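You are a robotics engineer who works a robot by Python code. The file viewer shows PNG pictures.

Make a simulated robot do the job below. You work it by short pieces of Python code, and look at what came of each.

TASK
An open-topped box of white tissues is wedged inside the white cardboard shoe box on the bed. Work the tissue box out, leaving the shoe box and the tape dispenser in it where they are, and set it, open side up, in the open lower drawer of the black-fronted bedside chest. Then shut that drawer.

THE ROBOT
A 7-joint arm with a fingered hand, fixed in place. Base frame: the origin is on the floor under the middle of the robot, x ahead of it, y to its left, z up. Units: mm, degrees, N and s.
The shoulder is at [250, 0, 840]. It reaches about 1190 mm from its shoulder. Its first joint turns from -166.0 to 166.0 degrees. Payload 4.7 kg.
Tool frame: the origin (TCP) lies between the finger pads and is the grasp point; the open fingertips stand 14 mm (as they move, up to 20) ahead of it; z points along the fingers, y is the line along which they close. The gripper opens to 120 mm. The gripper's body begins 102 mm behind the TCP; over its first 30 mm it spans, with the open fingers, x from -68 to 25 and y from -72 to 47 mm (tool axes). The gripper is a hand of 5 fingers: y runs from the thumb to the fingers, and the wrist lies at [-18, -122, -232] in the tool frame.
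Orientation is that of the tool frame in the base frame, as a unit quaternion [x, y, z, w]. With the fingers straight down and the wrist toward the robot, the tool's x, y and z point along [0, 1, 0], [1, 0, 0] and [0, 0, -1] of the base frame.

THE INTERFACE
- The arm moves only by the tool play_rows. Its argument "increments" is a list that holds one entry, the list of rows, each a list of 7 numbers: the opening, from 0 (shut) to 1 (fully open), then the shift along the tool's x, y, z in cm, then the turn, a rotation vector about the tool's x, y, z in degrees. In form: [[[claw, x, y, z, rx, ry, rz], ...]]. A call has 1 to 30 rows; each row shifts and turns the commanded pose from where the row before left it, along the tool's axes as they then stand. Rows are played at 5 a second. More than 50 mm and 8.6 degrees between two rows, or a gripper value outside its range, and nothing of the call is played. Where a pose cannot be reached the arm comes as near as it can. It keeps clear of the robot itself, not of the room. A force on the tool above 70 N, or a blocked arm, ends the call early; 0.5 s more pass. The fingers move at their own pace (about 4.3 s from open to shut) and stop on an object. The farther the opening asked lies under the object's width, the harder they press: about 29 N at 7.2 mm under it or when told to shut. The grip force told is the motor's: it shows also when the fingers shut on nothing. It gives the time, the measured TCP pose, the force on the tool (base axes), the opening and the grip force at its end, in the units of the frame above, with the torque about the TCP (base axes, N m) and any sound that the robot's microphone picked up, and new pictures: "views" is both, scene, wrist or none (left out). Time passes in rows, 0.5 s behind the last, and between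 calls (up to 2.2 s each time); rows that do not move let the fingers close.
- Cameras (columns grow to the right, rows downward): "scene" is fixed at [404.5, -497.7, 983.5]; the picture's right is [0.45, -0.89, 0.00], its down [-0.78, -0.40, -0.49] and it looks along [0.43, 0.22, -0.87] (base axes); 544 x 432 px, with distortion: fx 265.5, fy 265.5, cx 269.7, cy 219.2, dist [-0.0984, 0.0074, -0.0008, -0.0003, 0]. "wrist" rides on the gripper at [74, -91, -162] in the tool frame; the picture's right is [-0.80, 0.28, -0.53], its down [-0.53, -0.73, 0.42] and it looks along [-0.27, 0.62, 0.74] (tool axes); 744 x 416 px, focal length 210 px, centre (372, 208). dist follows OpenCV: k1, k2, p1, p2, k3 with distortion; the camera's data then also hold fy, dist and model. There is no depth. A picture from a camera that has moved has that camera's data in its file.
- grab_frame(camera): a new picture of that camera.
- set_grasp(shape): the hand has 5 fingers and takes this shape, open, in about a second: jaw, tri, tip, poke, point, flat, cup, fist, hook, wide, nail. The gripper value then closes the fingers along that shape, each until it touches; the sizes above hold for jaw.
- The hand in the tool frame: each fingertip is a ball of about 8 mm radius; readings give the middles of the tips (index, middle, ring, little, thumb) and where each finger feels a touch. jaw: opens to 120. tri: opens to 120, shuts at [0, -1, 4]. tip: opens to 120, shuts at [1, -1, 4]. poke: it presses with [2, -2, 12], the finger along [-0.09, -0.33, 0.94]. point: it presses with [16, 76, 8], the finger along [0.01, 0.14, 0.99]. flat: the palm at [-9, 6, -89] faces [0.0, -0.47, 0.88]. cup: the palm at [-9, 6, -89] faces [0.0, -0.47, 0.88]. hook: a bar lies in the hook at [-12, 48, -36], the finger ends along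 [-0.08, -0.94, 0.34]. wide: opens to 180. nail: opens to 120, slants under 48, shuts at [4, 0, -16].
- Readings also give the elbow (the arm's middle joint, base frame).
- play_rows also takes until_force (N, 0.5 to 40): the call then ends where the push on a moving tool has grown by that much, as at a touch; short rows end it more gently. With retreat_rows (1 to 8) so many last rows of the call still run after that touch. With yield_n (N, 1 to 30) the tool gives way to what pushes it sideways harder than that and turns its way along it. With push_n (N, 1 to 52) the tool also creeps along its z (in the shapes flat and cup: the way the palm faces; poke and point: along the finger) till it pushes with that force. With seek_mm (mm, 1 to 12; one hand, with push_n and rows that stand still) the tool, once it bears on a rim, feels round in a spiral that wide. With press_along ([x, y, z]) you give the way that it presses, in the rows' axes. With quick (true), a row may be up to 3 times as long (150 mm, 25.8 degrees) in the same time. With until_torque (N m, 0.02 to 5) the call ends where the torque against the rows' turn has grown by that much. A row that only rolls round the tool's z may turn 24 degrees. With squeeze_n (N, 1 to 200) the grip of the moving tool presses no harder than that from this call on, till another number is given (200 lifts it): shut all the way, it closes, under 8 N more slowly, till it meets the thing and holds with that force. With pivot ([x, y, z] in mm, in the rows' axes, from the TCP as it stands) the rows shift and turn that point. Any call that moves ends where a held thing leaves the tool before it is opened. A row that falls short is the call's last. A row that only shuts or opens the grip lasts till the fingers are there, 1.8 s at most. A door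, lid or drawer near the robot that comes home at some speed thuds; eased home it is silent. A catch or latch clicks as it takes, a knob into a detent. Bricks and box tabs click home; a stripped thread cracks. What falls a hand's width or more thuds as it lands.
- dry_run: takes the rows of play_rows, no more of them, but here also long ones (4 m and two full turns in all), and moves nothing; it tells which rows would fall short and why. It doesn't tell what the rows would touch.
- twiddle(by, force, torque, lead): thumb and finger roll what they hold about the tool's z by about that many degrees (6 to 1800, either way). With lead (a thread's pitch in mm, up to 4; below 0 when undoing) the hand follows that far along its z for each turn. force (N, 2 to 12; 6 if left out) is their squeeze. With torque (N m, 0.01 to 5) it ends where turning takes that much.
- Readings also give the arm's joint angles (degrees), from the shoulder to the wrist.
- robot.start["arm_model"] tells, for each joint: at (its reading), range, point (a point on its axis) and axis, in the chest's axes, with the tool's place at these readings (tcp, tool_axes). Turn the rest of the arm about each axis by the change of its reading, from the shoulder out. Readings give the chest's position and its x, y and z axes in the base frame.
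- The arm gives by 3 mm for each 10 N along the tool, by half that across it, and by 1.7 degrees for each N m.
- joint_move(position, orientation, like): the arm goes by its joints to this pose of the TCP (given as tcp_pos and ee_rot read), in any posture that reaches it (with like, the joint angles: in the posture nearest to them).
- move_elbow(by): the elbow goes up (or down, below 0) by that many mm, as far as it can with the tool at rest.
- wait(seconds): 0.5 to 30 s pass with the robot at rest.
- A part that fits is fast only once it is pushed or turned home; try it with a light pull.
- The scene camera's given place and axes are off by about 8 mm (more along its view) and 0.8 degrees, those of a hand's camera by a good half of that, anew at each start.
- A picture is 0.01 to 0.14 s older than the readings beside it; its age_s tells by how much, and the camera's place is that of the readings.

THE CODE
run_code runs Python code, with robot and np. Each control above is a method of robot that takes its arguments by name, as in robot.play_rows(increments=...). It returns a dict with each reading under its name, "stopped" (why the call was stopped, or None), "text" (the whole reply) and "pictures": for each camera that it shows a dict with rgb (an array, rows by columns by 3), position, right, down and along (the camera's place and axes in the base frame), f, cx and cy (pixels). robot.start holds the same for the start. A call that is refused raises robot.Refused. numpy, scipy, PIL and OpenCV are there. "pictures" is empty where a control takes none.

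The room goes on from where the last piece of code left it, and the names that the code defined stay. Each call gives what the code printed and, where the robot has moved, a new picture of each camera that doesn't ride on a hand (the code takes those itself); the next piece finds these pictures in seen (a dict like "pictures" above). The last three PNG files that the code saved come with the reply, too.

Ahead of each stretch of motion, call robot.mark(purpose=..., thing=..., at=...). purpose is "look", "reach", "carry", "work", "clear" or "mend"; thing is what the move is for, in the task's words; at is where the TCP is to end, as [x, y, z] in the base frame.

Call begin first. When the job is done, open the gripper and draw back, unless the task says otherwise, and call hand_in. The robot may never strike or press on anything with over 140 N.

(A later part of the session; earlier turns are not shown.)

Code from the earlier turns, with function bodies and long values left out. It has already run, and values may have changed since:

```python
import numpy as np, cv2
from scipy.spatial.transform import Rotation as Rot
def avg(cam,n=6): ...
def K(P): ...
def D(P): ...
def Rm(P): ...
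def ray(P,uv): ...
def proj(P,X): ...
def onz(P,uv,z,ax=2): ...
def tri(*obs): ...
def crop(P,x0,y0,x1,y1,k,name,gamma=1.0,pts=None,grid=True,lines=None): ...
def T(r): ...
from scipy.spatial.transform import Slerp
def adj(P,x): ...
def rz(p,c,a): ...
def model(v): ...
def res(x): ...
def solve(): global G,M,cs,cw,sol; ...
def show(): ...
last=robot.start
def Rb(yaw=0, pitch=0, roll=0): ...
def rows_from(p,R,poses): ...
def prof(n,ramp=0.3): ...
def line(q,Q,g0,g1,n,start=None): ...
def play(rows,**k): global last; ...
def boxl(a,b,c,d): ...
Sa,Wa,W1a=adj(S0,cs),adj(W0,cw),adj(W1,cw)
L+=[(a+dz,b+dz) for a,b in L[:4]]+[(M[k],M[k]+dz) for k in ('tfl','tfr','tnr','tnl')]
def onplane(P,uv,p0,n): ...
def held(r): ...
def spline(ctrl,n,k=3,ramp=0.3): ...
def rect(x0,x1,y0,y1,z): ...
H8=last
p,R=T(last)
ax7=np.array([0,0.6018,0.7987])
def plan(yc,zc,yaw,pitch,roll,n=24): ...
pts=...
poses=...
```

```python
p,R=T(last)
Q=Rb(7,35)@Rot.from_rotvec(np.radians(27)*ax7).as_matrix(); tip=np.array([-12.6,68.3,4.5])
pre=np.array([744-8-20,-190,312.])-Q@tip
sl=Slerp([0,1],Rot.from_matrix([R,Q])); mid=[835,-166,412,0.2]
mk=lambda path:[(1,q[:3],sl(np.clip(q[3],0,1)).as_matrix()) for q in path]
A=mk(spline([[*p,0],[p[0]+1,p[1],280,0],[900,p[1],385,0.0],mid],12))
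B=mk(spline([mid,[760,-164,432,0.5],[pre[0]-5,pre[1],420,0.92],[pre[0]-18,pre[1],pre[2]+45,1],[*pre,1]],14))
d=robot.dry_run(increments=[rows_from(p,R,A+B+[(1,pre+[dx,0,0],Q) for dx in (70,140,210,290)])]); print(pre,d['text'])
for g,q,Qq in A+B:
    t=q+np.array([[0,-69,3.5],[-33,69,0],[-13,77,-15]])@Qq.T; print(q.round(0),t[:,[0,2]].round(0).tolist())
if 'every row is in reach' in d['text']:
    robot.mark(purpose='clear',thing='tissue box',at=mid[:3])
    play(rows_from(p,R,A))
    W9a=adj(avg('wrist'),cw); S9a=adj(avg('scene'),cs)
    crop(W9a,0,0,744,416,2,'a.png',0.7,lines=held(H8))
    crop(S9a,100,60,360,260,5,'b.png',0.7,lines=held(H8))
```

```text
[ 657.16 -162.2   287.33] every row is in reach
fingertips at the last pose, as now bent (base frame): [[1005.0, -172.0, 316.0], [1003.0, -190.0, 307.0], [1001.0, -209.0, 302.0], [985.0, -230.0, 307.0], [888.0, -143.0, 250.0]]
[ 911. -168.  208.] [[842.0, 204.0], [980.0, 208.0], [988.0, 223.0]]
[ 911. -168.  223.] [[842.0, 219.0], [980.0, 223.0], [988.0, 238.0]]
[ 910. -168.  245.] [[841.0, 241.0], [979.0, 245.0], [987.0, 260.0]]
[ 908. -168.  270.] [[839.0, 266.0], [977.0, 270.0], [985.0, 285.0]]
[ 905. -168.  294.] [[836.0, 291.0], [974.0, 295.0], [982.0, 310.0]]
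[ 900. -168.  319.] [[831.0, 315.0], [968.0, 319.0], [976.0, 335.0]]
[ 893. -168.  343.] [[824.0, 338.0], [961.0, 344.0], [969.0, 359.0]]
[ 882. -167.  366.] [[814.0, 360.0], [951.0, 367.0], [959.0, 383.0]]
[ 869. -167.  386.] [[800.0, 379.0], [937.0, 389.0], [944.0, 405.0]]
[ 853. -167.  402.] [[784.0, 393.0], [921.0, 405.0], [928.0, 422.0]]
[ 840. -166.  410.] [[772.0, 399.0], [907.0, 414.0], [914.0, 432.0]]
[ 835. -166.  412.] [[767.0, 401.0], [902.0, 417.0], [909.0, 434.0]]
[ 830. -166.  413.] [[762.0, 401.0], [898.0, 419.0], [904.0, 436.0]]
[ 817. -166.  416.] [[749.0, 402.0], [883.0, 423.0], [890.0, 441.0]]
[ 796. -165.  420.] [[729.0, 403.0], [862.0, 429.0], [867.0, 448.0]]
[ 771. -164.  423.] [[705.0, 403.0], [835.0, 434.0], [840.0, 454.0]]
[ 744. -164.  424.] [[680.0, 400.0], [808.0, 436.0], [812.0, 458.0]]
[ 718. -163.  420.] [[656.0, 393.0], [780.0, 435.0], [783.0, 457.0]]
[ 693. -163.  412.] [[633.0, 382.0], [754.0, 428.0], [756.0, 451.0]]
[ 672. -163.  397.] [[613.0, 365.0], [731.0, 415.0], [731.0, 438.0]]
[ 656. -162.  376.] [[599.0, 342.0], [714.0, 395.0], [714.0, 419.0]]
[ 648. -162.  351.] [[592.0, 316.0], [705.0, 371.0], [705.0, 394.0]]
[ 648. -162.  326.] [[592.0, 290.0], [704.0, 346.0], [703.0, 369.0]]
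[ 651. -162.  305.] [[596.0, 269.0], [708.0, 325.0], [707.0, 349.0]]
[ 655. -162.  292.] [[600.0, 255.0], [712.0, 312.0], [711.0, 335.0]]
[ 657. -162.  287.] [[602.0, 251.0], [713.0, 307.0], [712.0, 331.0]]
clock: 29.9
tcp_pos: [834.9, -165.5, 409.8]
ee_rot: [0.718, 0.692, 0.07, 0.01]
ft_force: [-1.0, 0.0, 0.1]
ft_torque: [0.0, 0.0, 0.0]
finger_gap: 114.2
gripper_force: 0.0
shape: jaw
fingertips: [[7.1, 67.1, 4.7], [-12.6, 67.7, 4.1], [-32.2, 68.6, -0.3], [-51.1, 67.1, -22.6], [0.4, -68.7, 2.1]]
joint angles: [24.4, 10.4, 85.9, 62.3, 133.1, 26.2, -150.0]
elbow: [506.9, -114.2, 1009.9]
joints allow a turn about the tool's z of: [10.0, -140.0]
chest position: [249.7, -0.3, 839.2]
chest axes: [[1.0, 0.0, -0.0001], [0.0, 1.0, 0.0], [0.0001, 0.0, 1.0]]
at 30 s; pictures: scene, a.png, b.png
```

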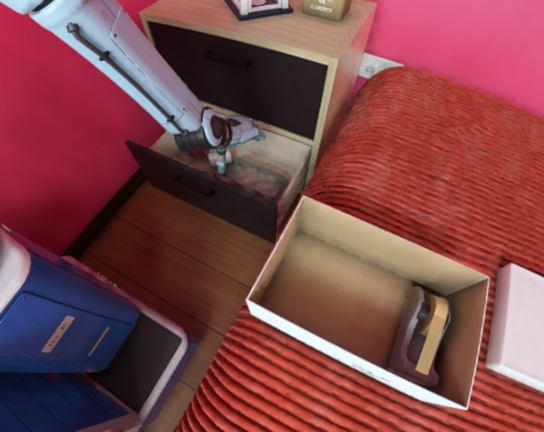

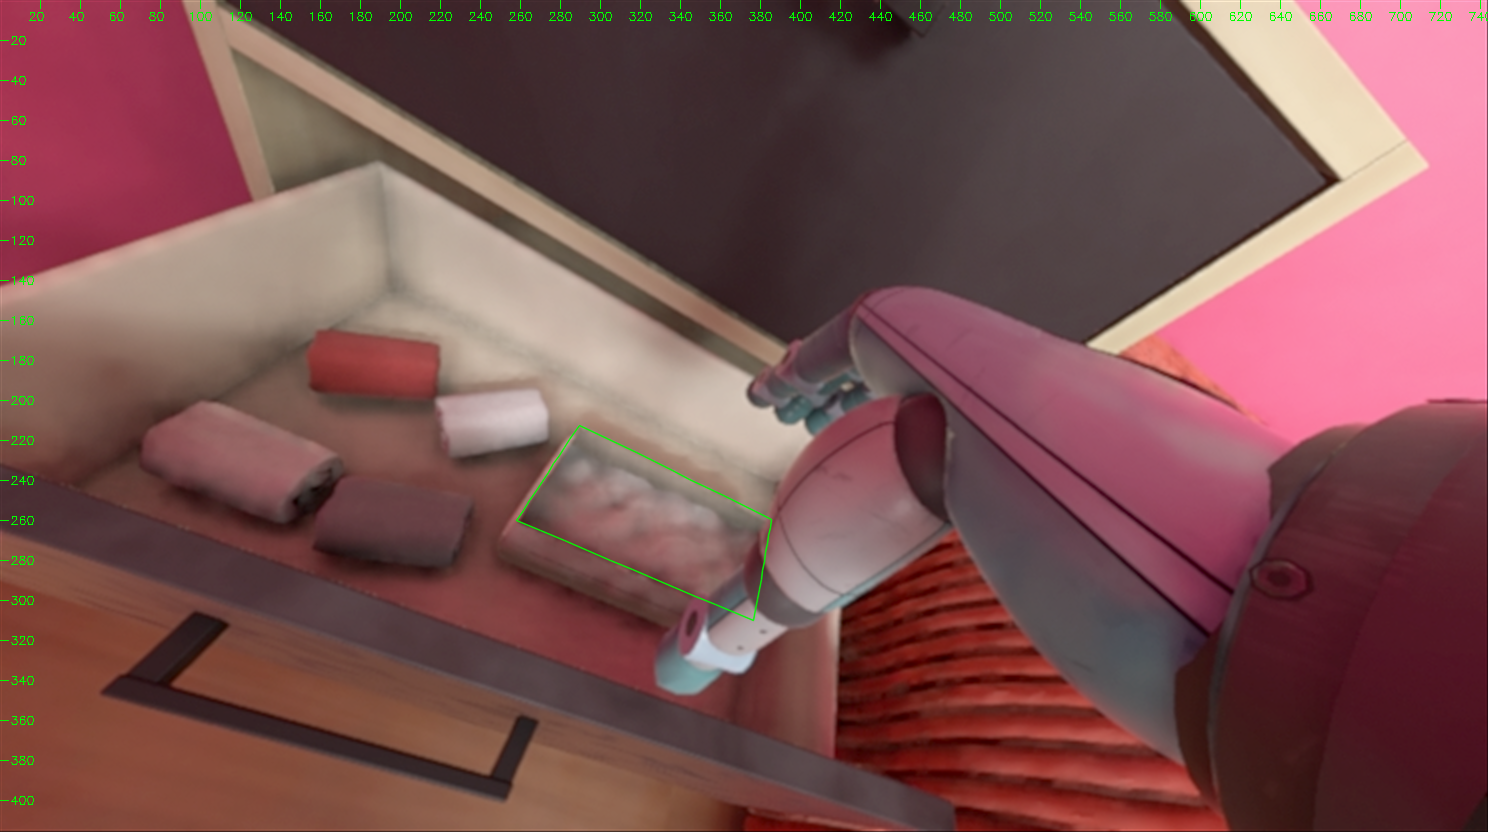

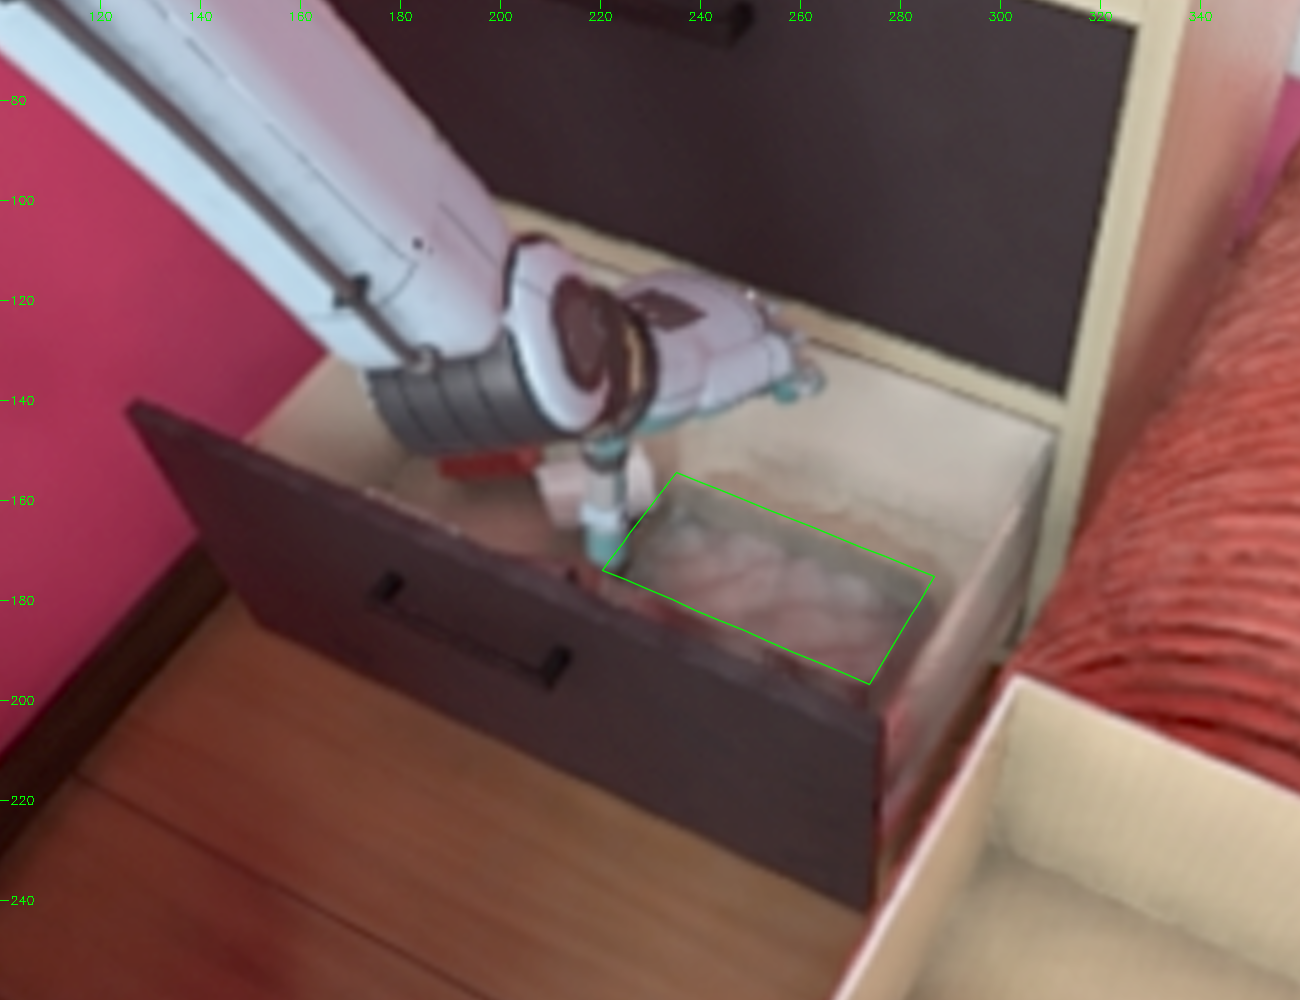

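```python
print('handle right end',onz(W9a,(254,399),300),'panel top front',onz(W9a,(300,362),358))
robot.mark(purpose='reach',thing='lower drawer',at=pre.tolist())
p,R=T(last)
play(rows_from(p,R,B))
W10a=adj(avg('wrist'),cw)
crop(W10a,0,0,744,416,2,'a.png',0.7,lines=boxl('ftl','ftr','fbr','fbl'))
```

```text
handle right end [ 718.61 -136.1   300.  ] panel top front [ 746.68 -150.61  358.  ]
clock: 33.1
tcp_pos: [656.0, -165.3, 287.7]
ee_rot: [0.716, 0.605, 0.344, 0.051]
ft_force: [0.0, -0.2, 0.6]
ft_torque: [0.0, 0.01, -0.01]
finger_gap: 114.2
gripper_force: 0.1
shape: jaw
fingertips: [[7.1, 67.1, 4.7], [-12.6, 67.7, 4.1], [-32.2, 68.6, -0.3], [-51.1, 67.1, -22.6], [0.4, -68.7, 2.1]]
joint angles: [52.4, 43.9, 85.2, 62.4, 123.2, 78.0, -163.1]
elbow: [452.3, -263.7, 829.6]
joints allow a turn about the tool's z of: [50.0, -30.0]
chest position: [249.7, -0.4, 839.2]
chest axes: [[1.0, 0.0, -0.0001], [0.0, 1.0, 0.0001], [0.0001, -0.0001, 1.0]]
at 33 s; pictures: scene, a.png
```

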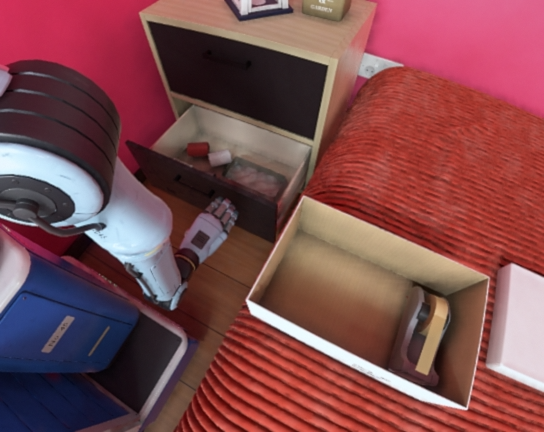

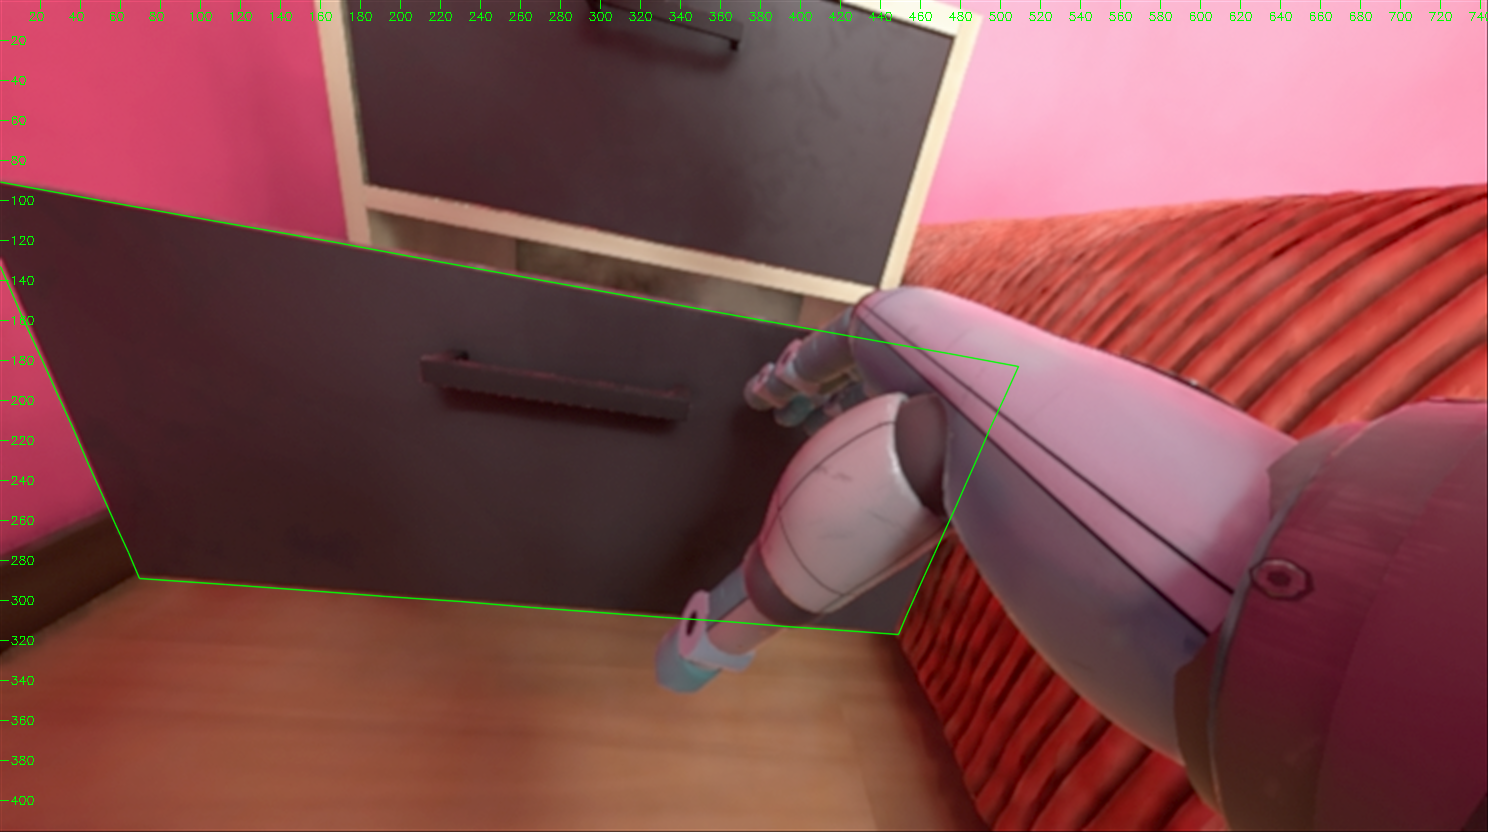

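```python
p,R=T(last)
robot.mark(purpose='work',thing='lower drawer',at=(p+[283,0,0]).tolist())
play(line(p+[255,0,0],R,1,1,22))
W11a=adj(avg('wrist'),cw); S11a=adj(avg('scene'),cs)
shut=[(a+[G['xc']-G['xf'],0,0],b+[G['xc']-G['xf'],0,0]) for a,b in boxl('ftl','ftr','fbr','fbl')]
crop(W11a,0,0,744,416,2,'a.png',0.7,lines=shut)
crop(S11a,120,20,380,240,5,'b.png',0.7,lines=shut)
```

```text
clock: 37.9
tcp_pos: [911.9, -163.3, 286.7]
ee_rot: [0.717, 0.605, 0.343, 0.05]
ft_force: [-2.8, 1.6, 0.2]
ft_torque: [-0.02, -0.07, 0.01]
finger_gap: 119.0
gripper_force: 0.2
shape: jaw
fingertips: [[7.0, 67.7, 4.0], [-13.9, 70.0, 4.3], [-32.2, 68.6, -0.3], [-51.1, 67.1, -22.6], [0.4, -68.7, 2.1]]
touch: [[11.6, 76.0, 9.3], [-13.0, 76.5, 8.9], -, -, -]
joint angles: [27.8, 53.5, 69.6, 47.8, 143.1, 64.5, -147.4]
elbow: [582.5, -177.7, 816.2]
joints allow a turn about the tool's z of: [20.0, -90.0]
chest position: [249.7, -0.3, 839.2]
chest axes: [[1.0, 0.0001, -0.0001], [-0.0001, 1.0, 0.0], [0.0001, 0.0, 1.0]]
at 38 s; pictures: scene, a.png, b.png
```

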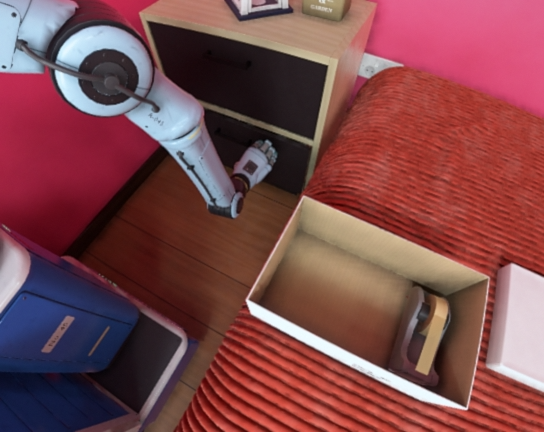

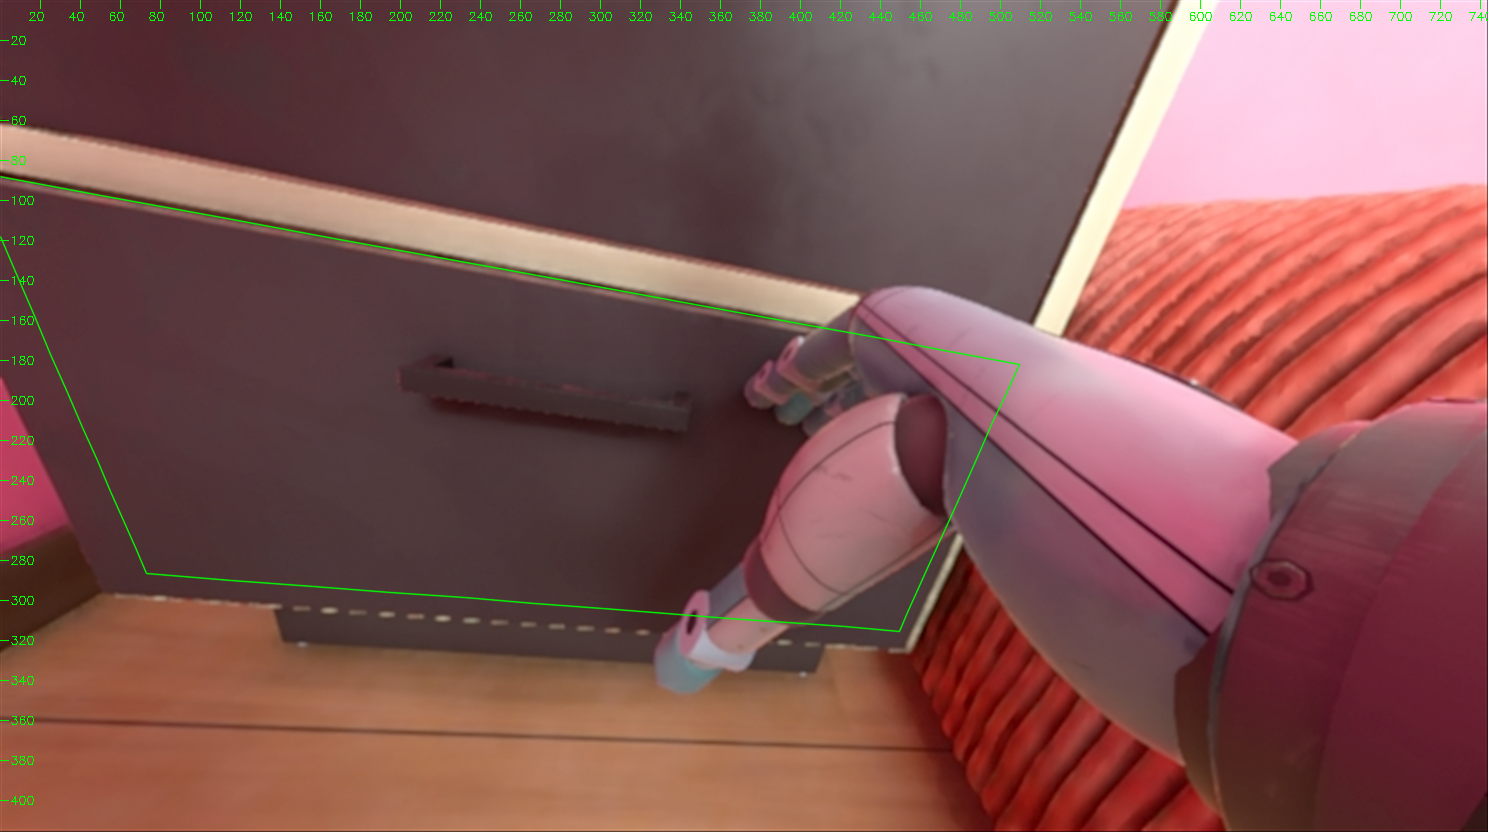

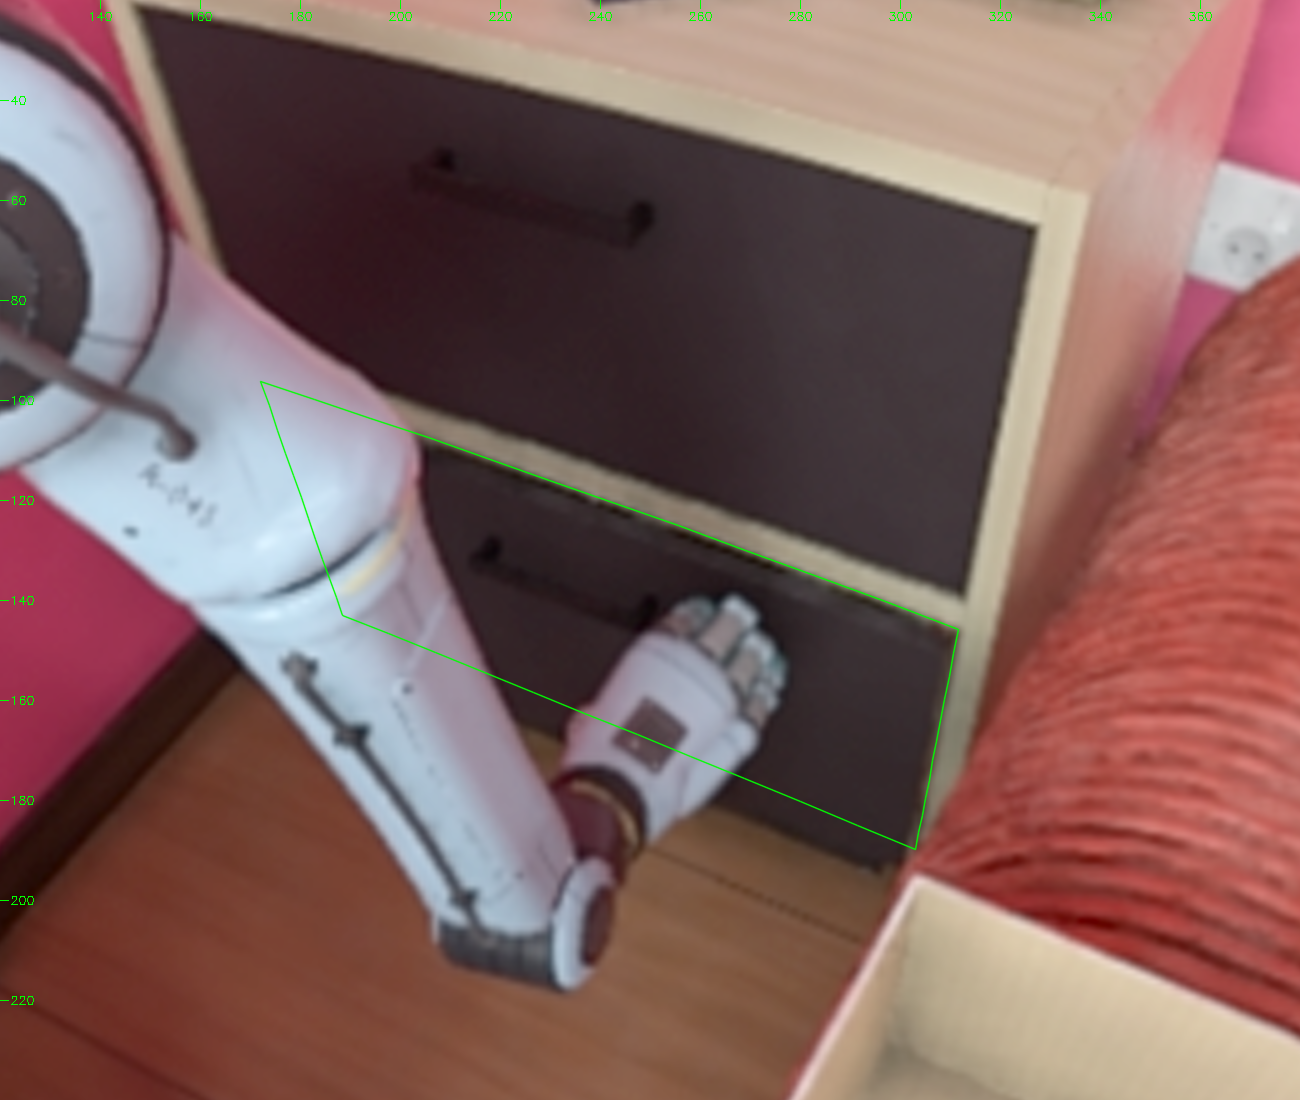

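```python
p,R=T(last)
play(rows_from(p,R,[(1,p+[3.5*i,0,0],R) for i in range(1,13)]),until_force=8)
p,R=T(last); print([ (p+R@np.array(t)).round(1) for t in last.get('touch',[]) if isinstance(t,(list,tuple))])
W12a=adj(avg('wrist'),cw); S12a=adj(avg('scene'),cs)
crop(W12a,0,0,744,416,2,'a.png',0.7,lines=shut)
crop(S12a,120,20,380,240,5,'b.png',0.7)
```

```text
clock: 40.5
tcp_pos: [936.0, -163.3, 286.2]
ee_rot: [0.718, 0.602, 0.345, 0.054]
ft_force: [-6.4, 1.2, -1.1]
ft_torque: [-0.01, -0.1, -0.02]
finger_gap: 119.0
gripper_force: 0.2
shape: jaw
fingertips: [[7.1, 65.8, 4.8], [-12.5, 69.3, 4.5], [-32.2, 68.6, -0.3], [-51.1, 67.1, -22.6], [0.4, -68.7, 2.1]]
touch: [[11.7, 73.8, 10.8], [-11.8, 76.5, 8.4], -, -, -]
joint angles: [26.4, 55.3, 67.7, 45.9, 144.5, 63.0, -146.3]
elbow: [590.8, -170.0, 811.7]
joints allow a turn about the tool's z of: [20.0, -90.0]
chest position: [249.7, -0.3, 839.2]
chest axes: [[1.0, 0.0002, -0.0001], [-0.0002, 1.0, 0.0001], [0.0001, -0.0001, 1.0]]
heard: thud
stopped in row 10: the force on the tool changed by as much as was asked; the commanded pose now lies on the row's line, as far along as the tool got
[array([1003.5, -169. ,  319.5]), array([1003.6, -191.7,  312.5])]
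at 40 s; pictures: scene, a.png, b.png
```

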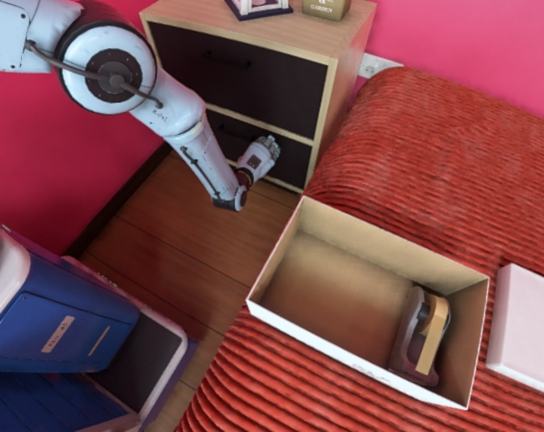

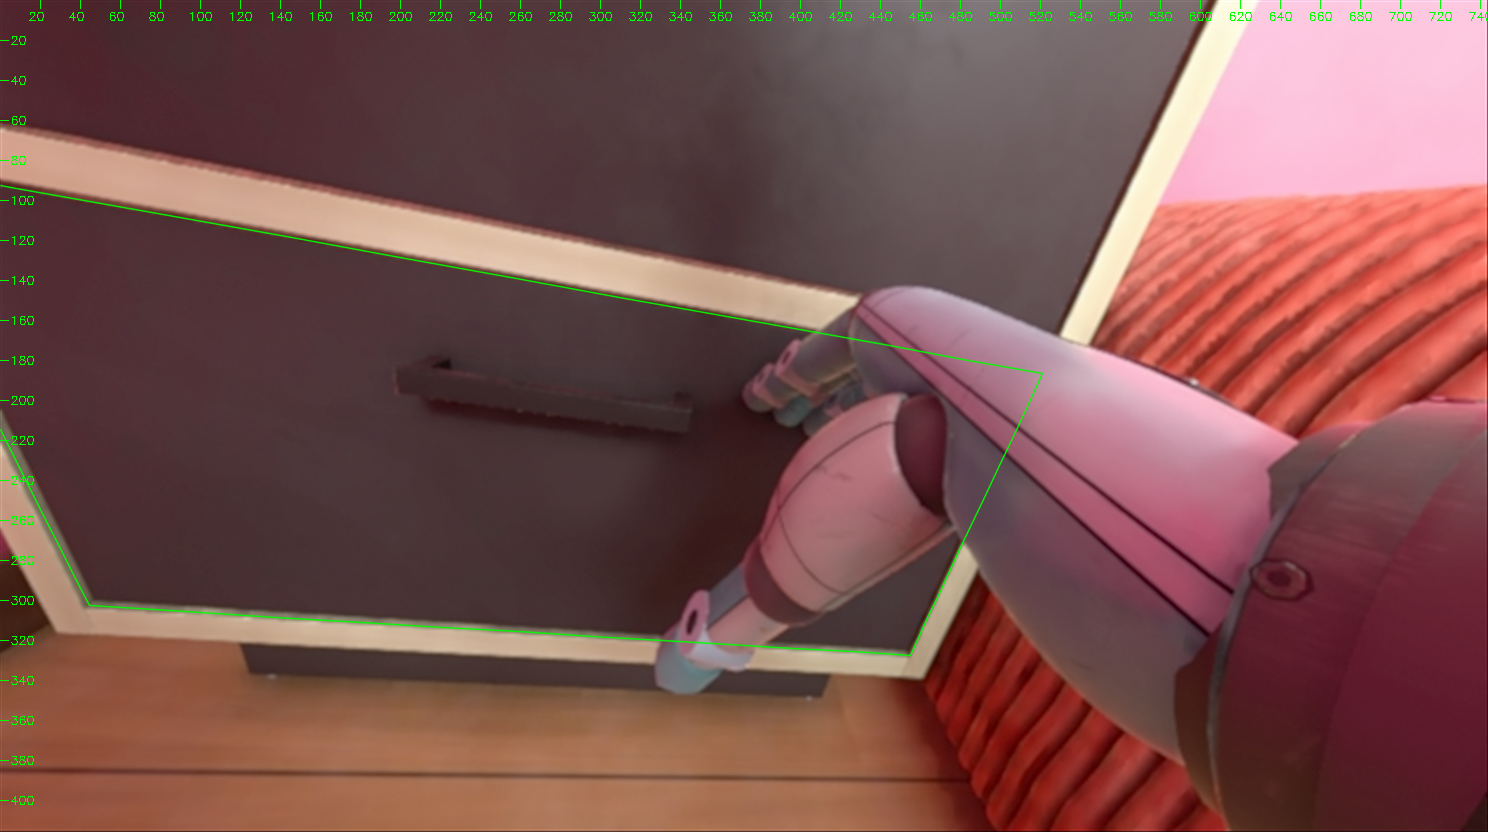

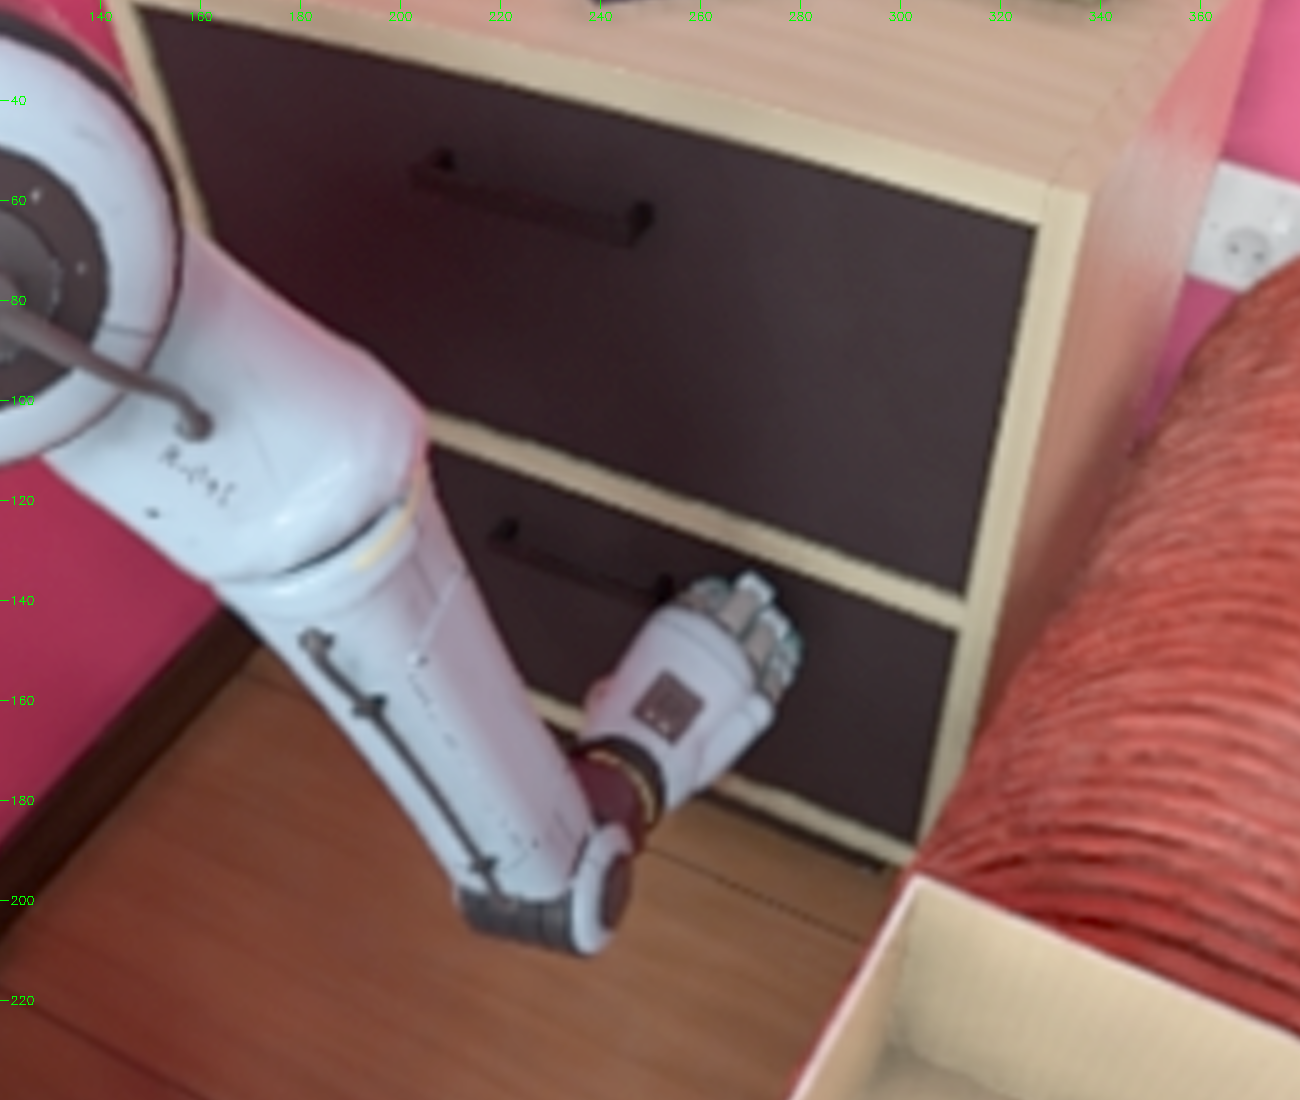

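```python
p,R=T(last); q=p+[-150,0,60]
robot.mark(purpose='clear',thing='lower drawer',at=q.tolist())
play(line(q,R,1,1,8))
W13a=adj(avg('wrist'),cw); S13a=adj(avg('scene'),cs)
crop(W13a,0,0,744,416,2,'a.png',0.7,pts=[M['hl']+[258,0,0],M['hr']+[258,0,0]])
crop(S13a,100,0,544,432,3,'b.png',0.8,lines=L[4:8])
```

```text
clock: 42.6
tcp_pos: [788.2, -164.8, 350.0]
ee_rot: [0.716, 0.605, 0.346, 0.053]
ft_force: [-0.2, 0.2, 0.5]
ft_torque: [0.0, -0.01, 0.02]
finger_gap: 114.9
gripper_force: 0.0
shape: jaw
fingertips: [[6.7, 68.1, 4.7], [-12.5, 69.3, 4.5], [-32.2, 68.6, -0.3], [-51.1, 67.1, -22.6], [0.4, -68.7, 2.1]]
joint angles: [36.7, 36.1, 80.7, 63.6, 136.4, 72.5, -153.4]
elbow: [523.9, -202.3, 891.8]
joints allow a turn about the tool's z of: [30.0, -60.0]
chest position: [249.7, -0.4, 839.2]
chest axes: [[1.0, 0.0001, -0.0001], [-0.0001, 1.0, 0.0001], [0.0001, -0.0001, 1.0]]
at 43 s; pictures: scene, a.png, b.png
```

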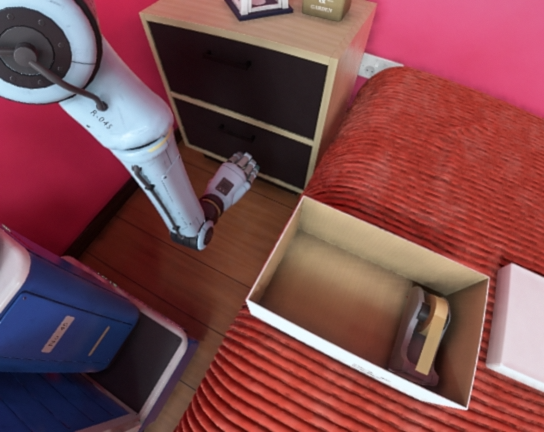

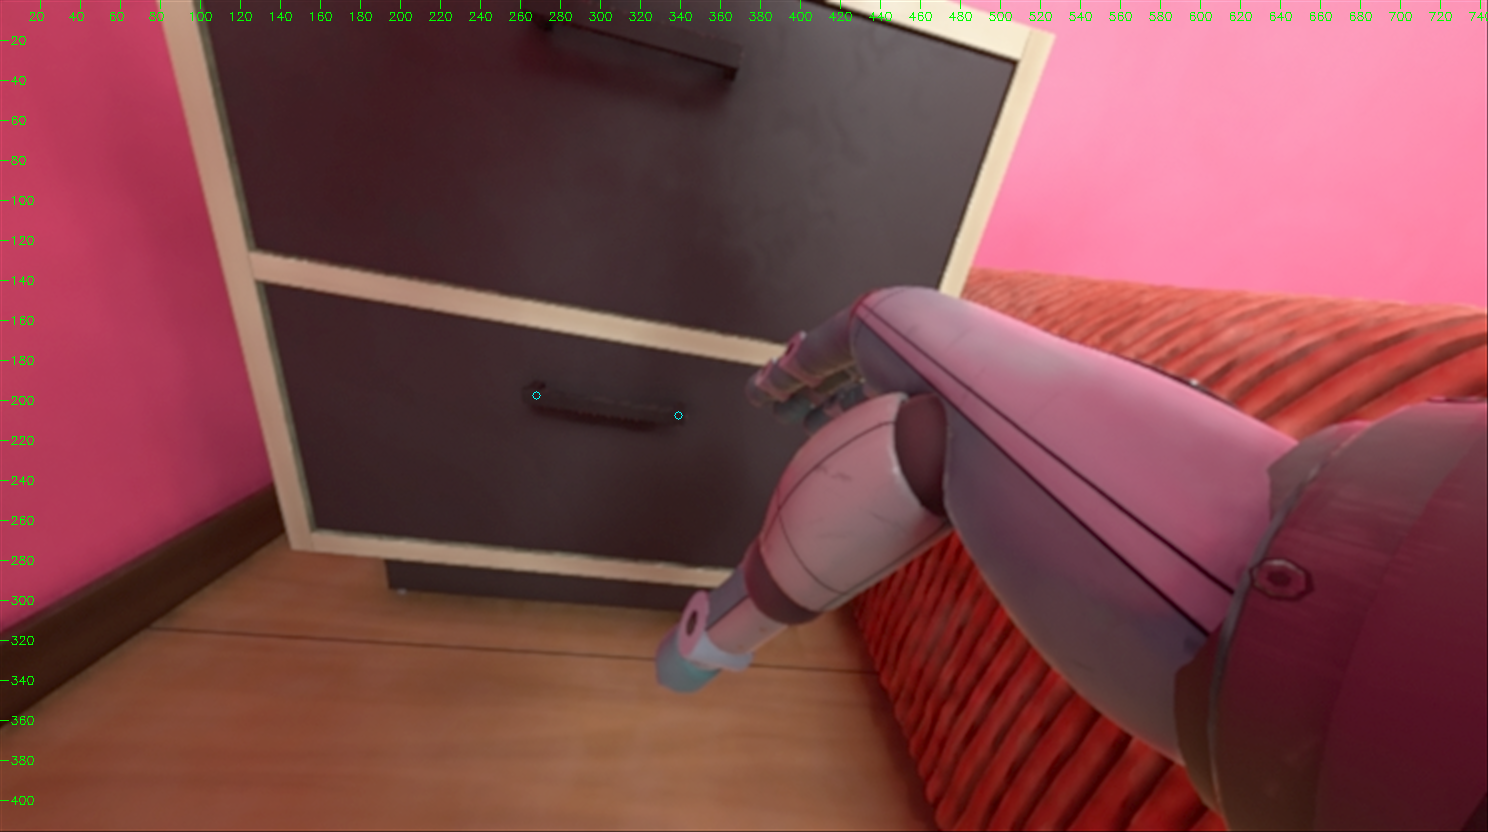

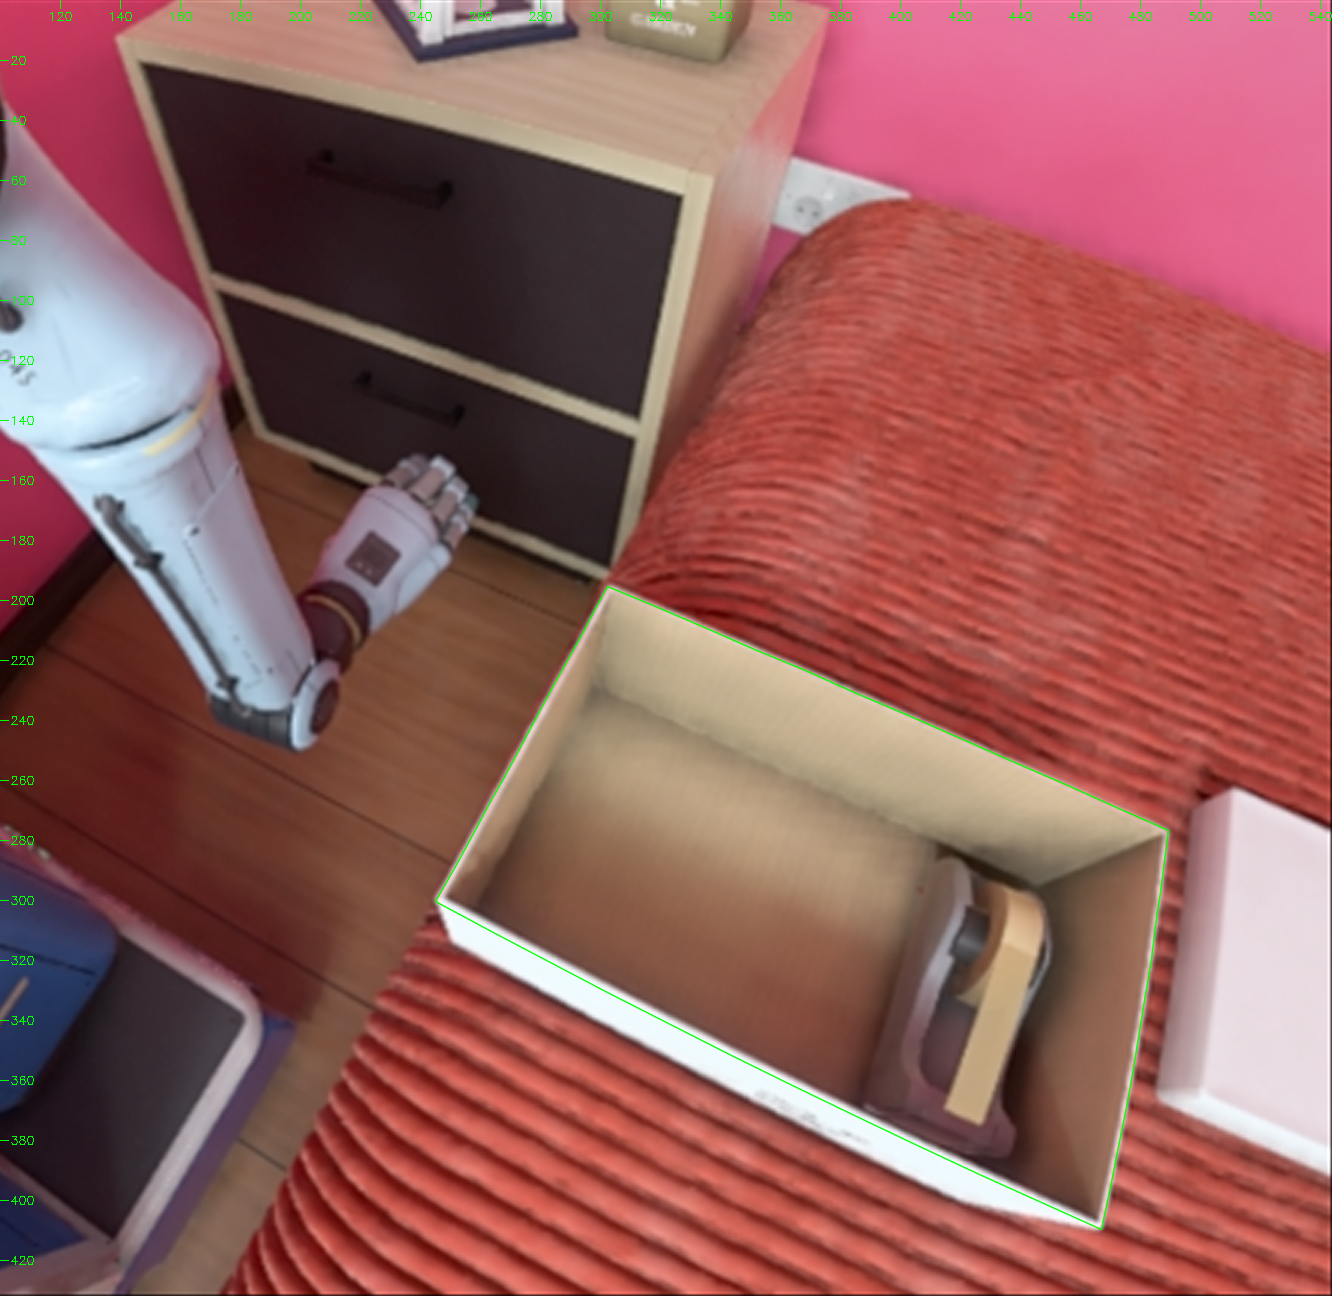

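Request:
hand_in()

```text
Handed in.
```

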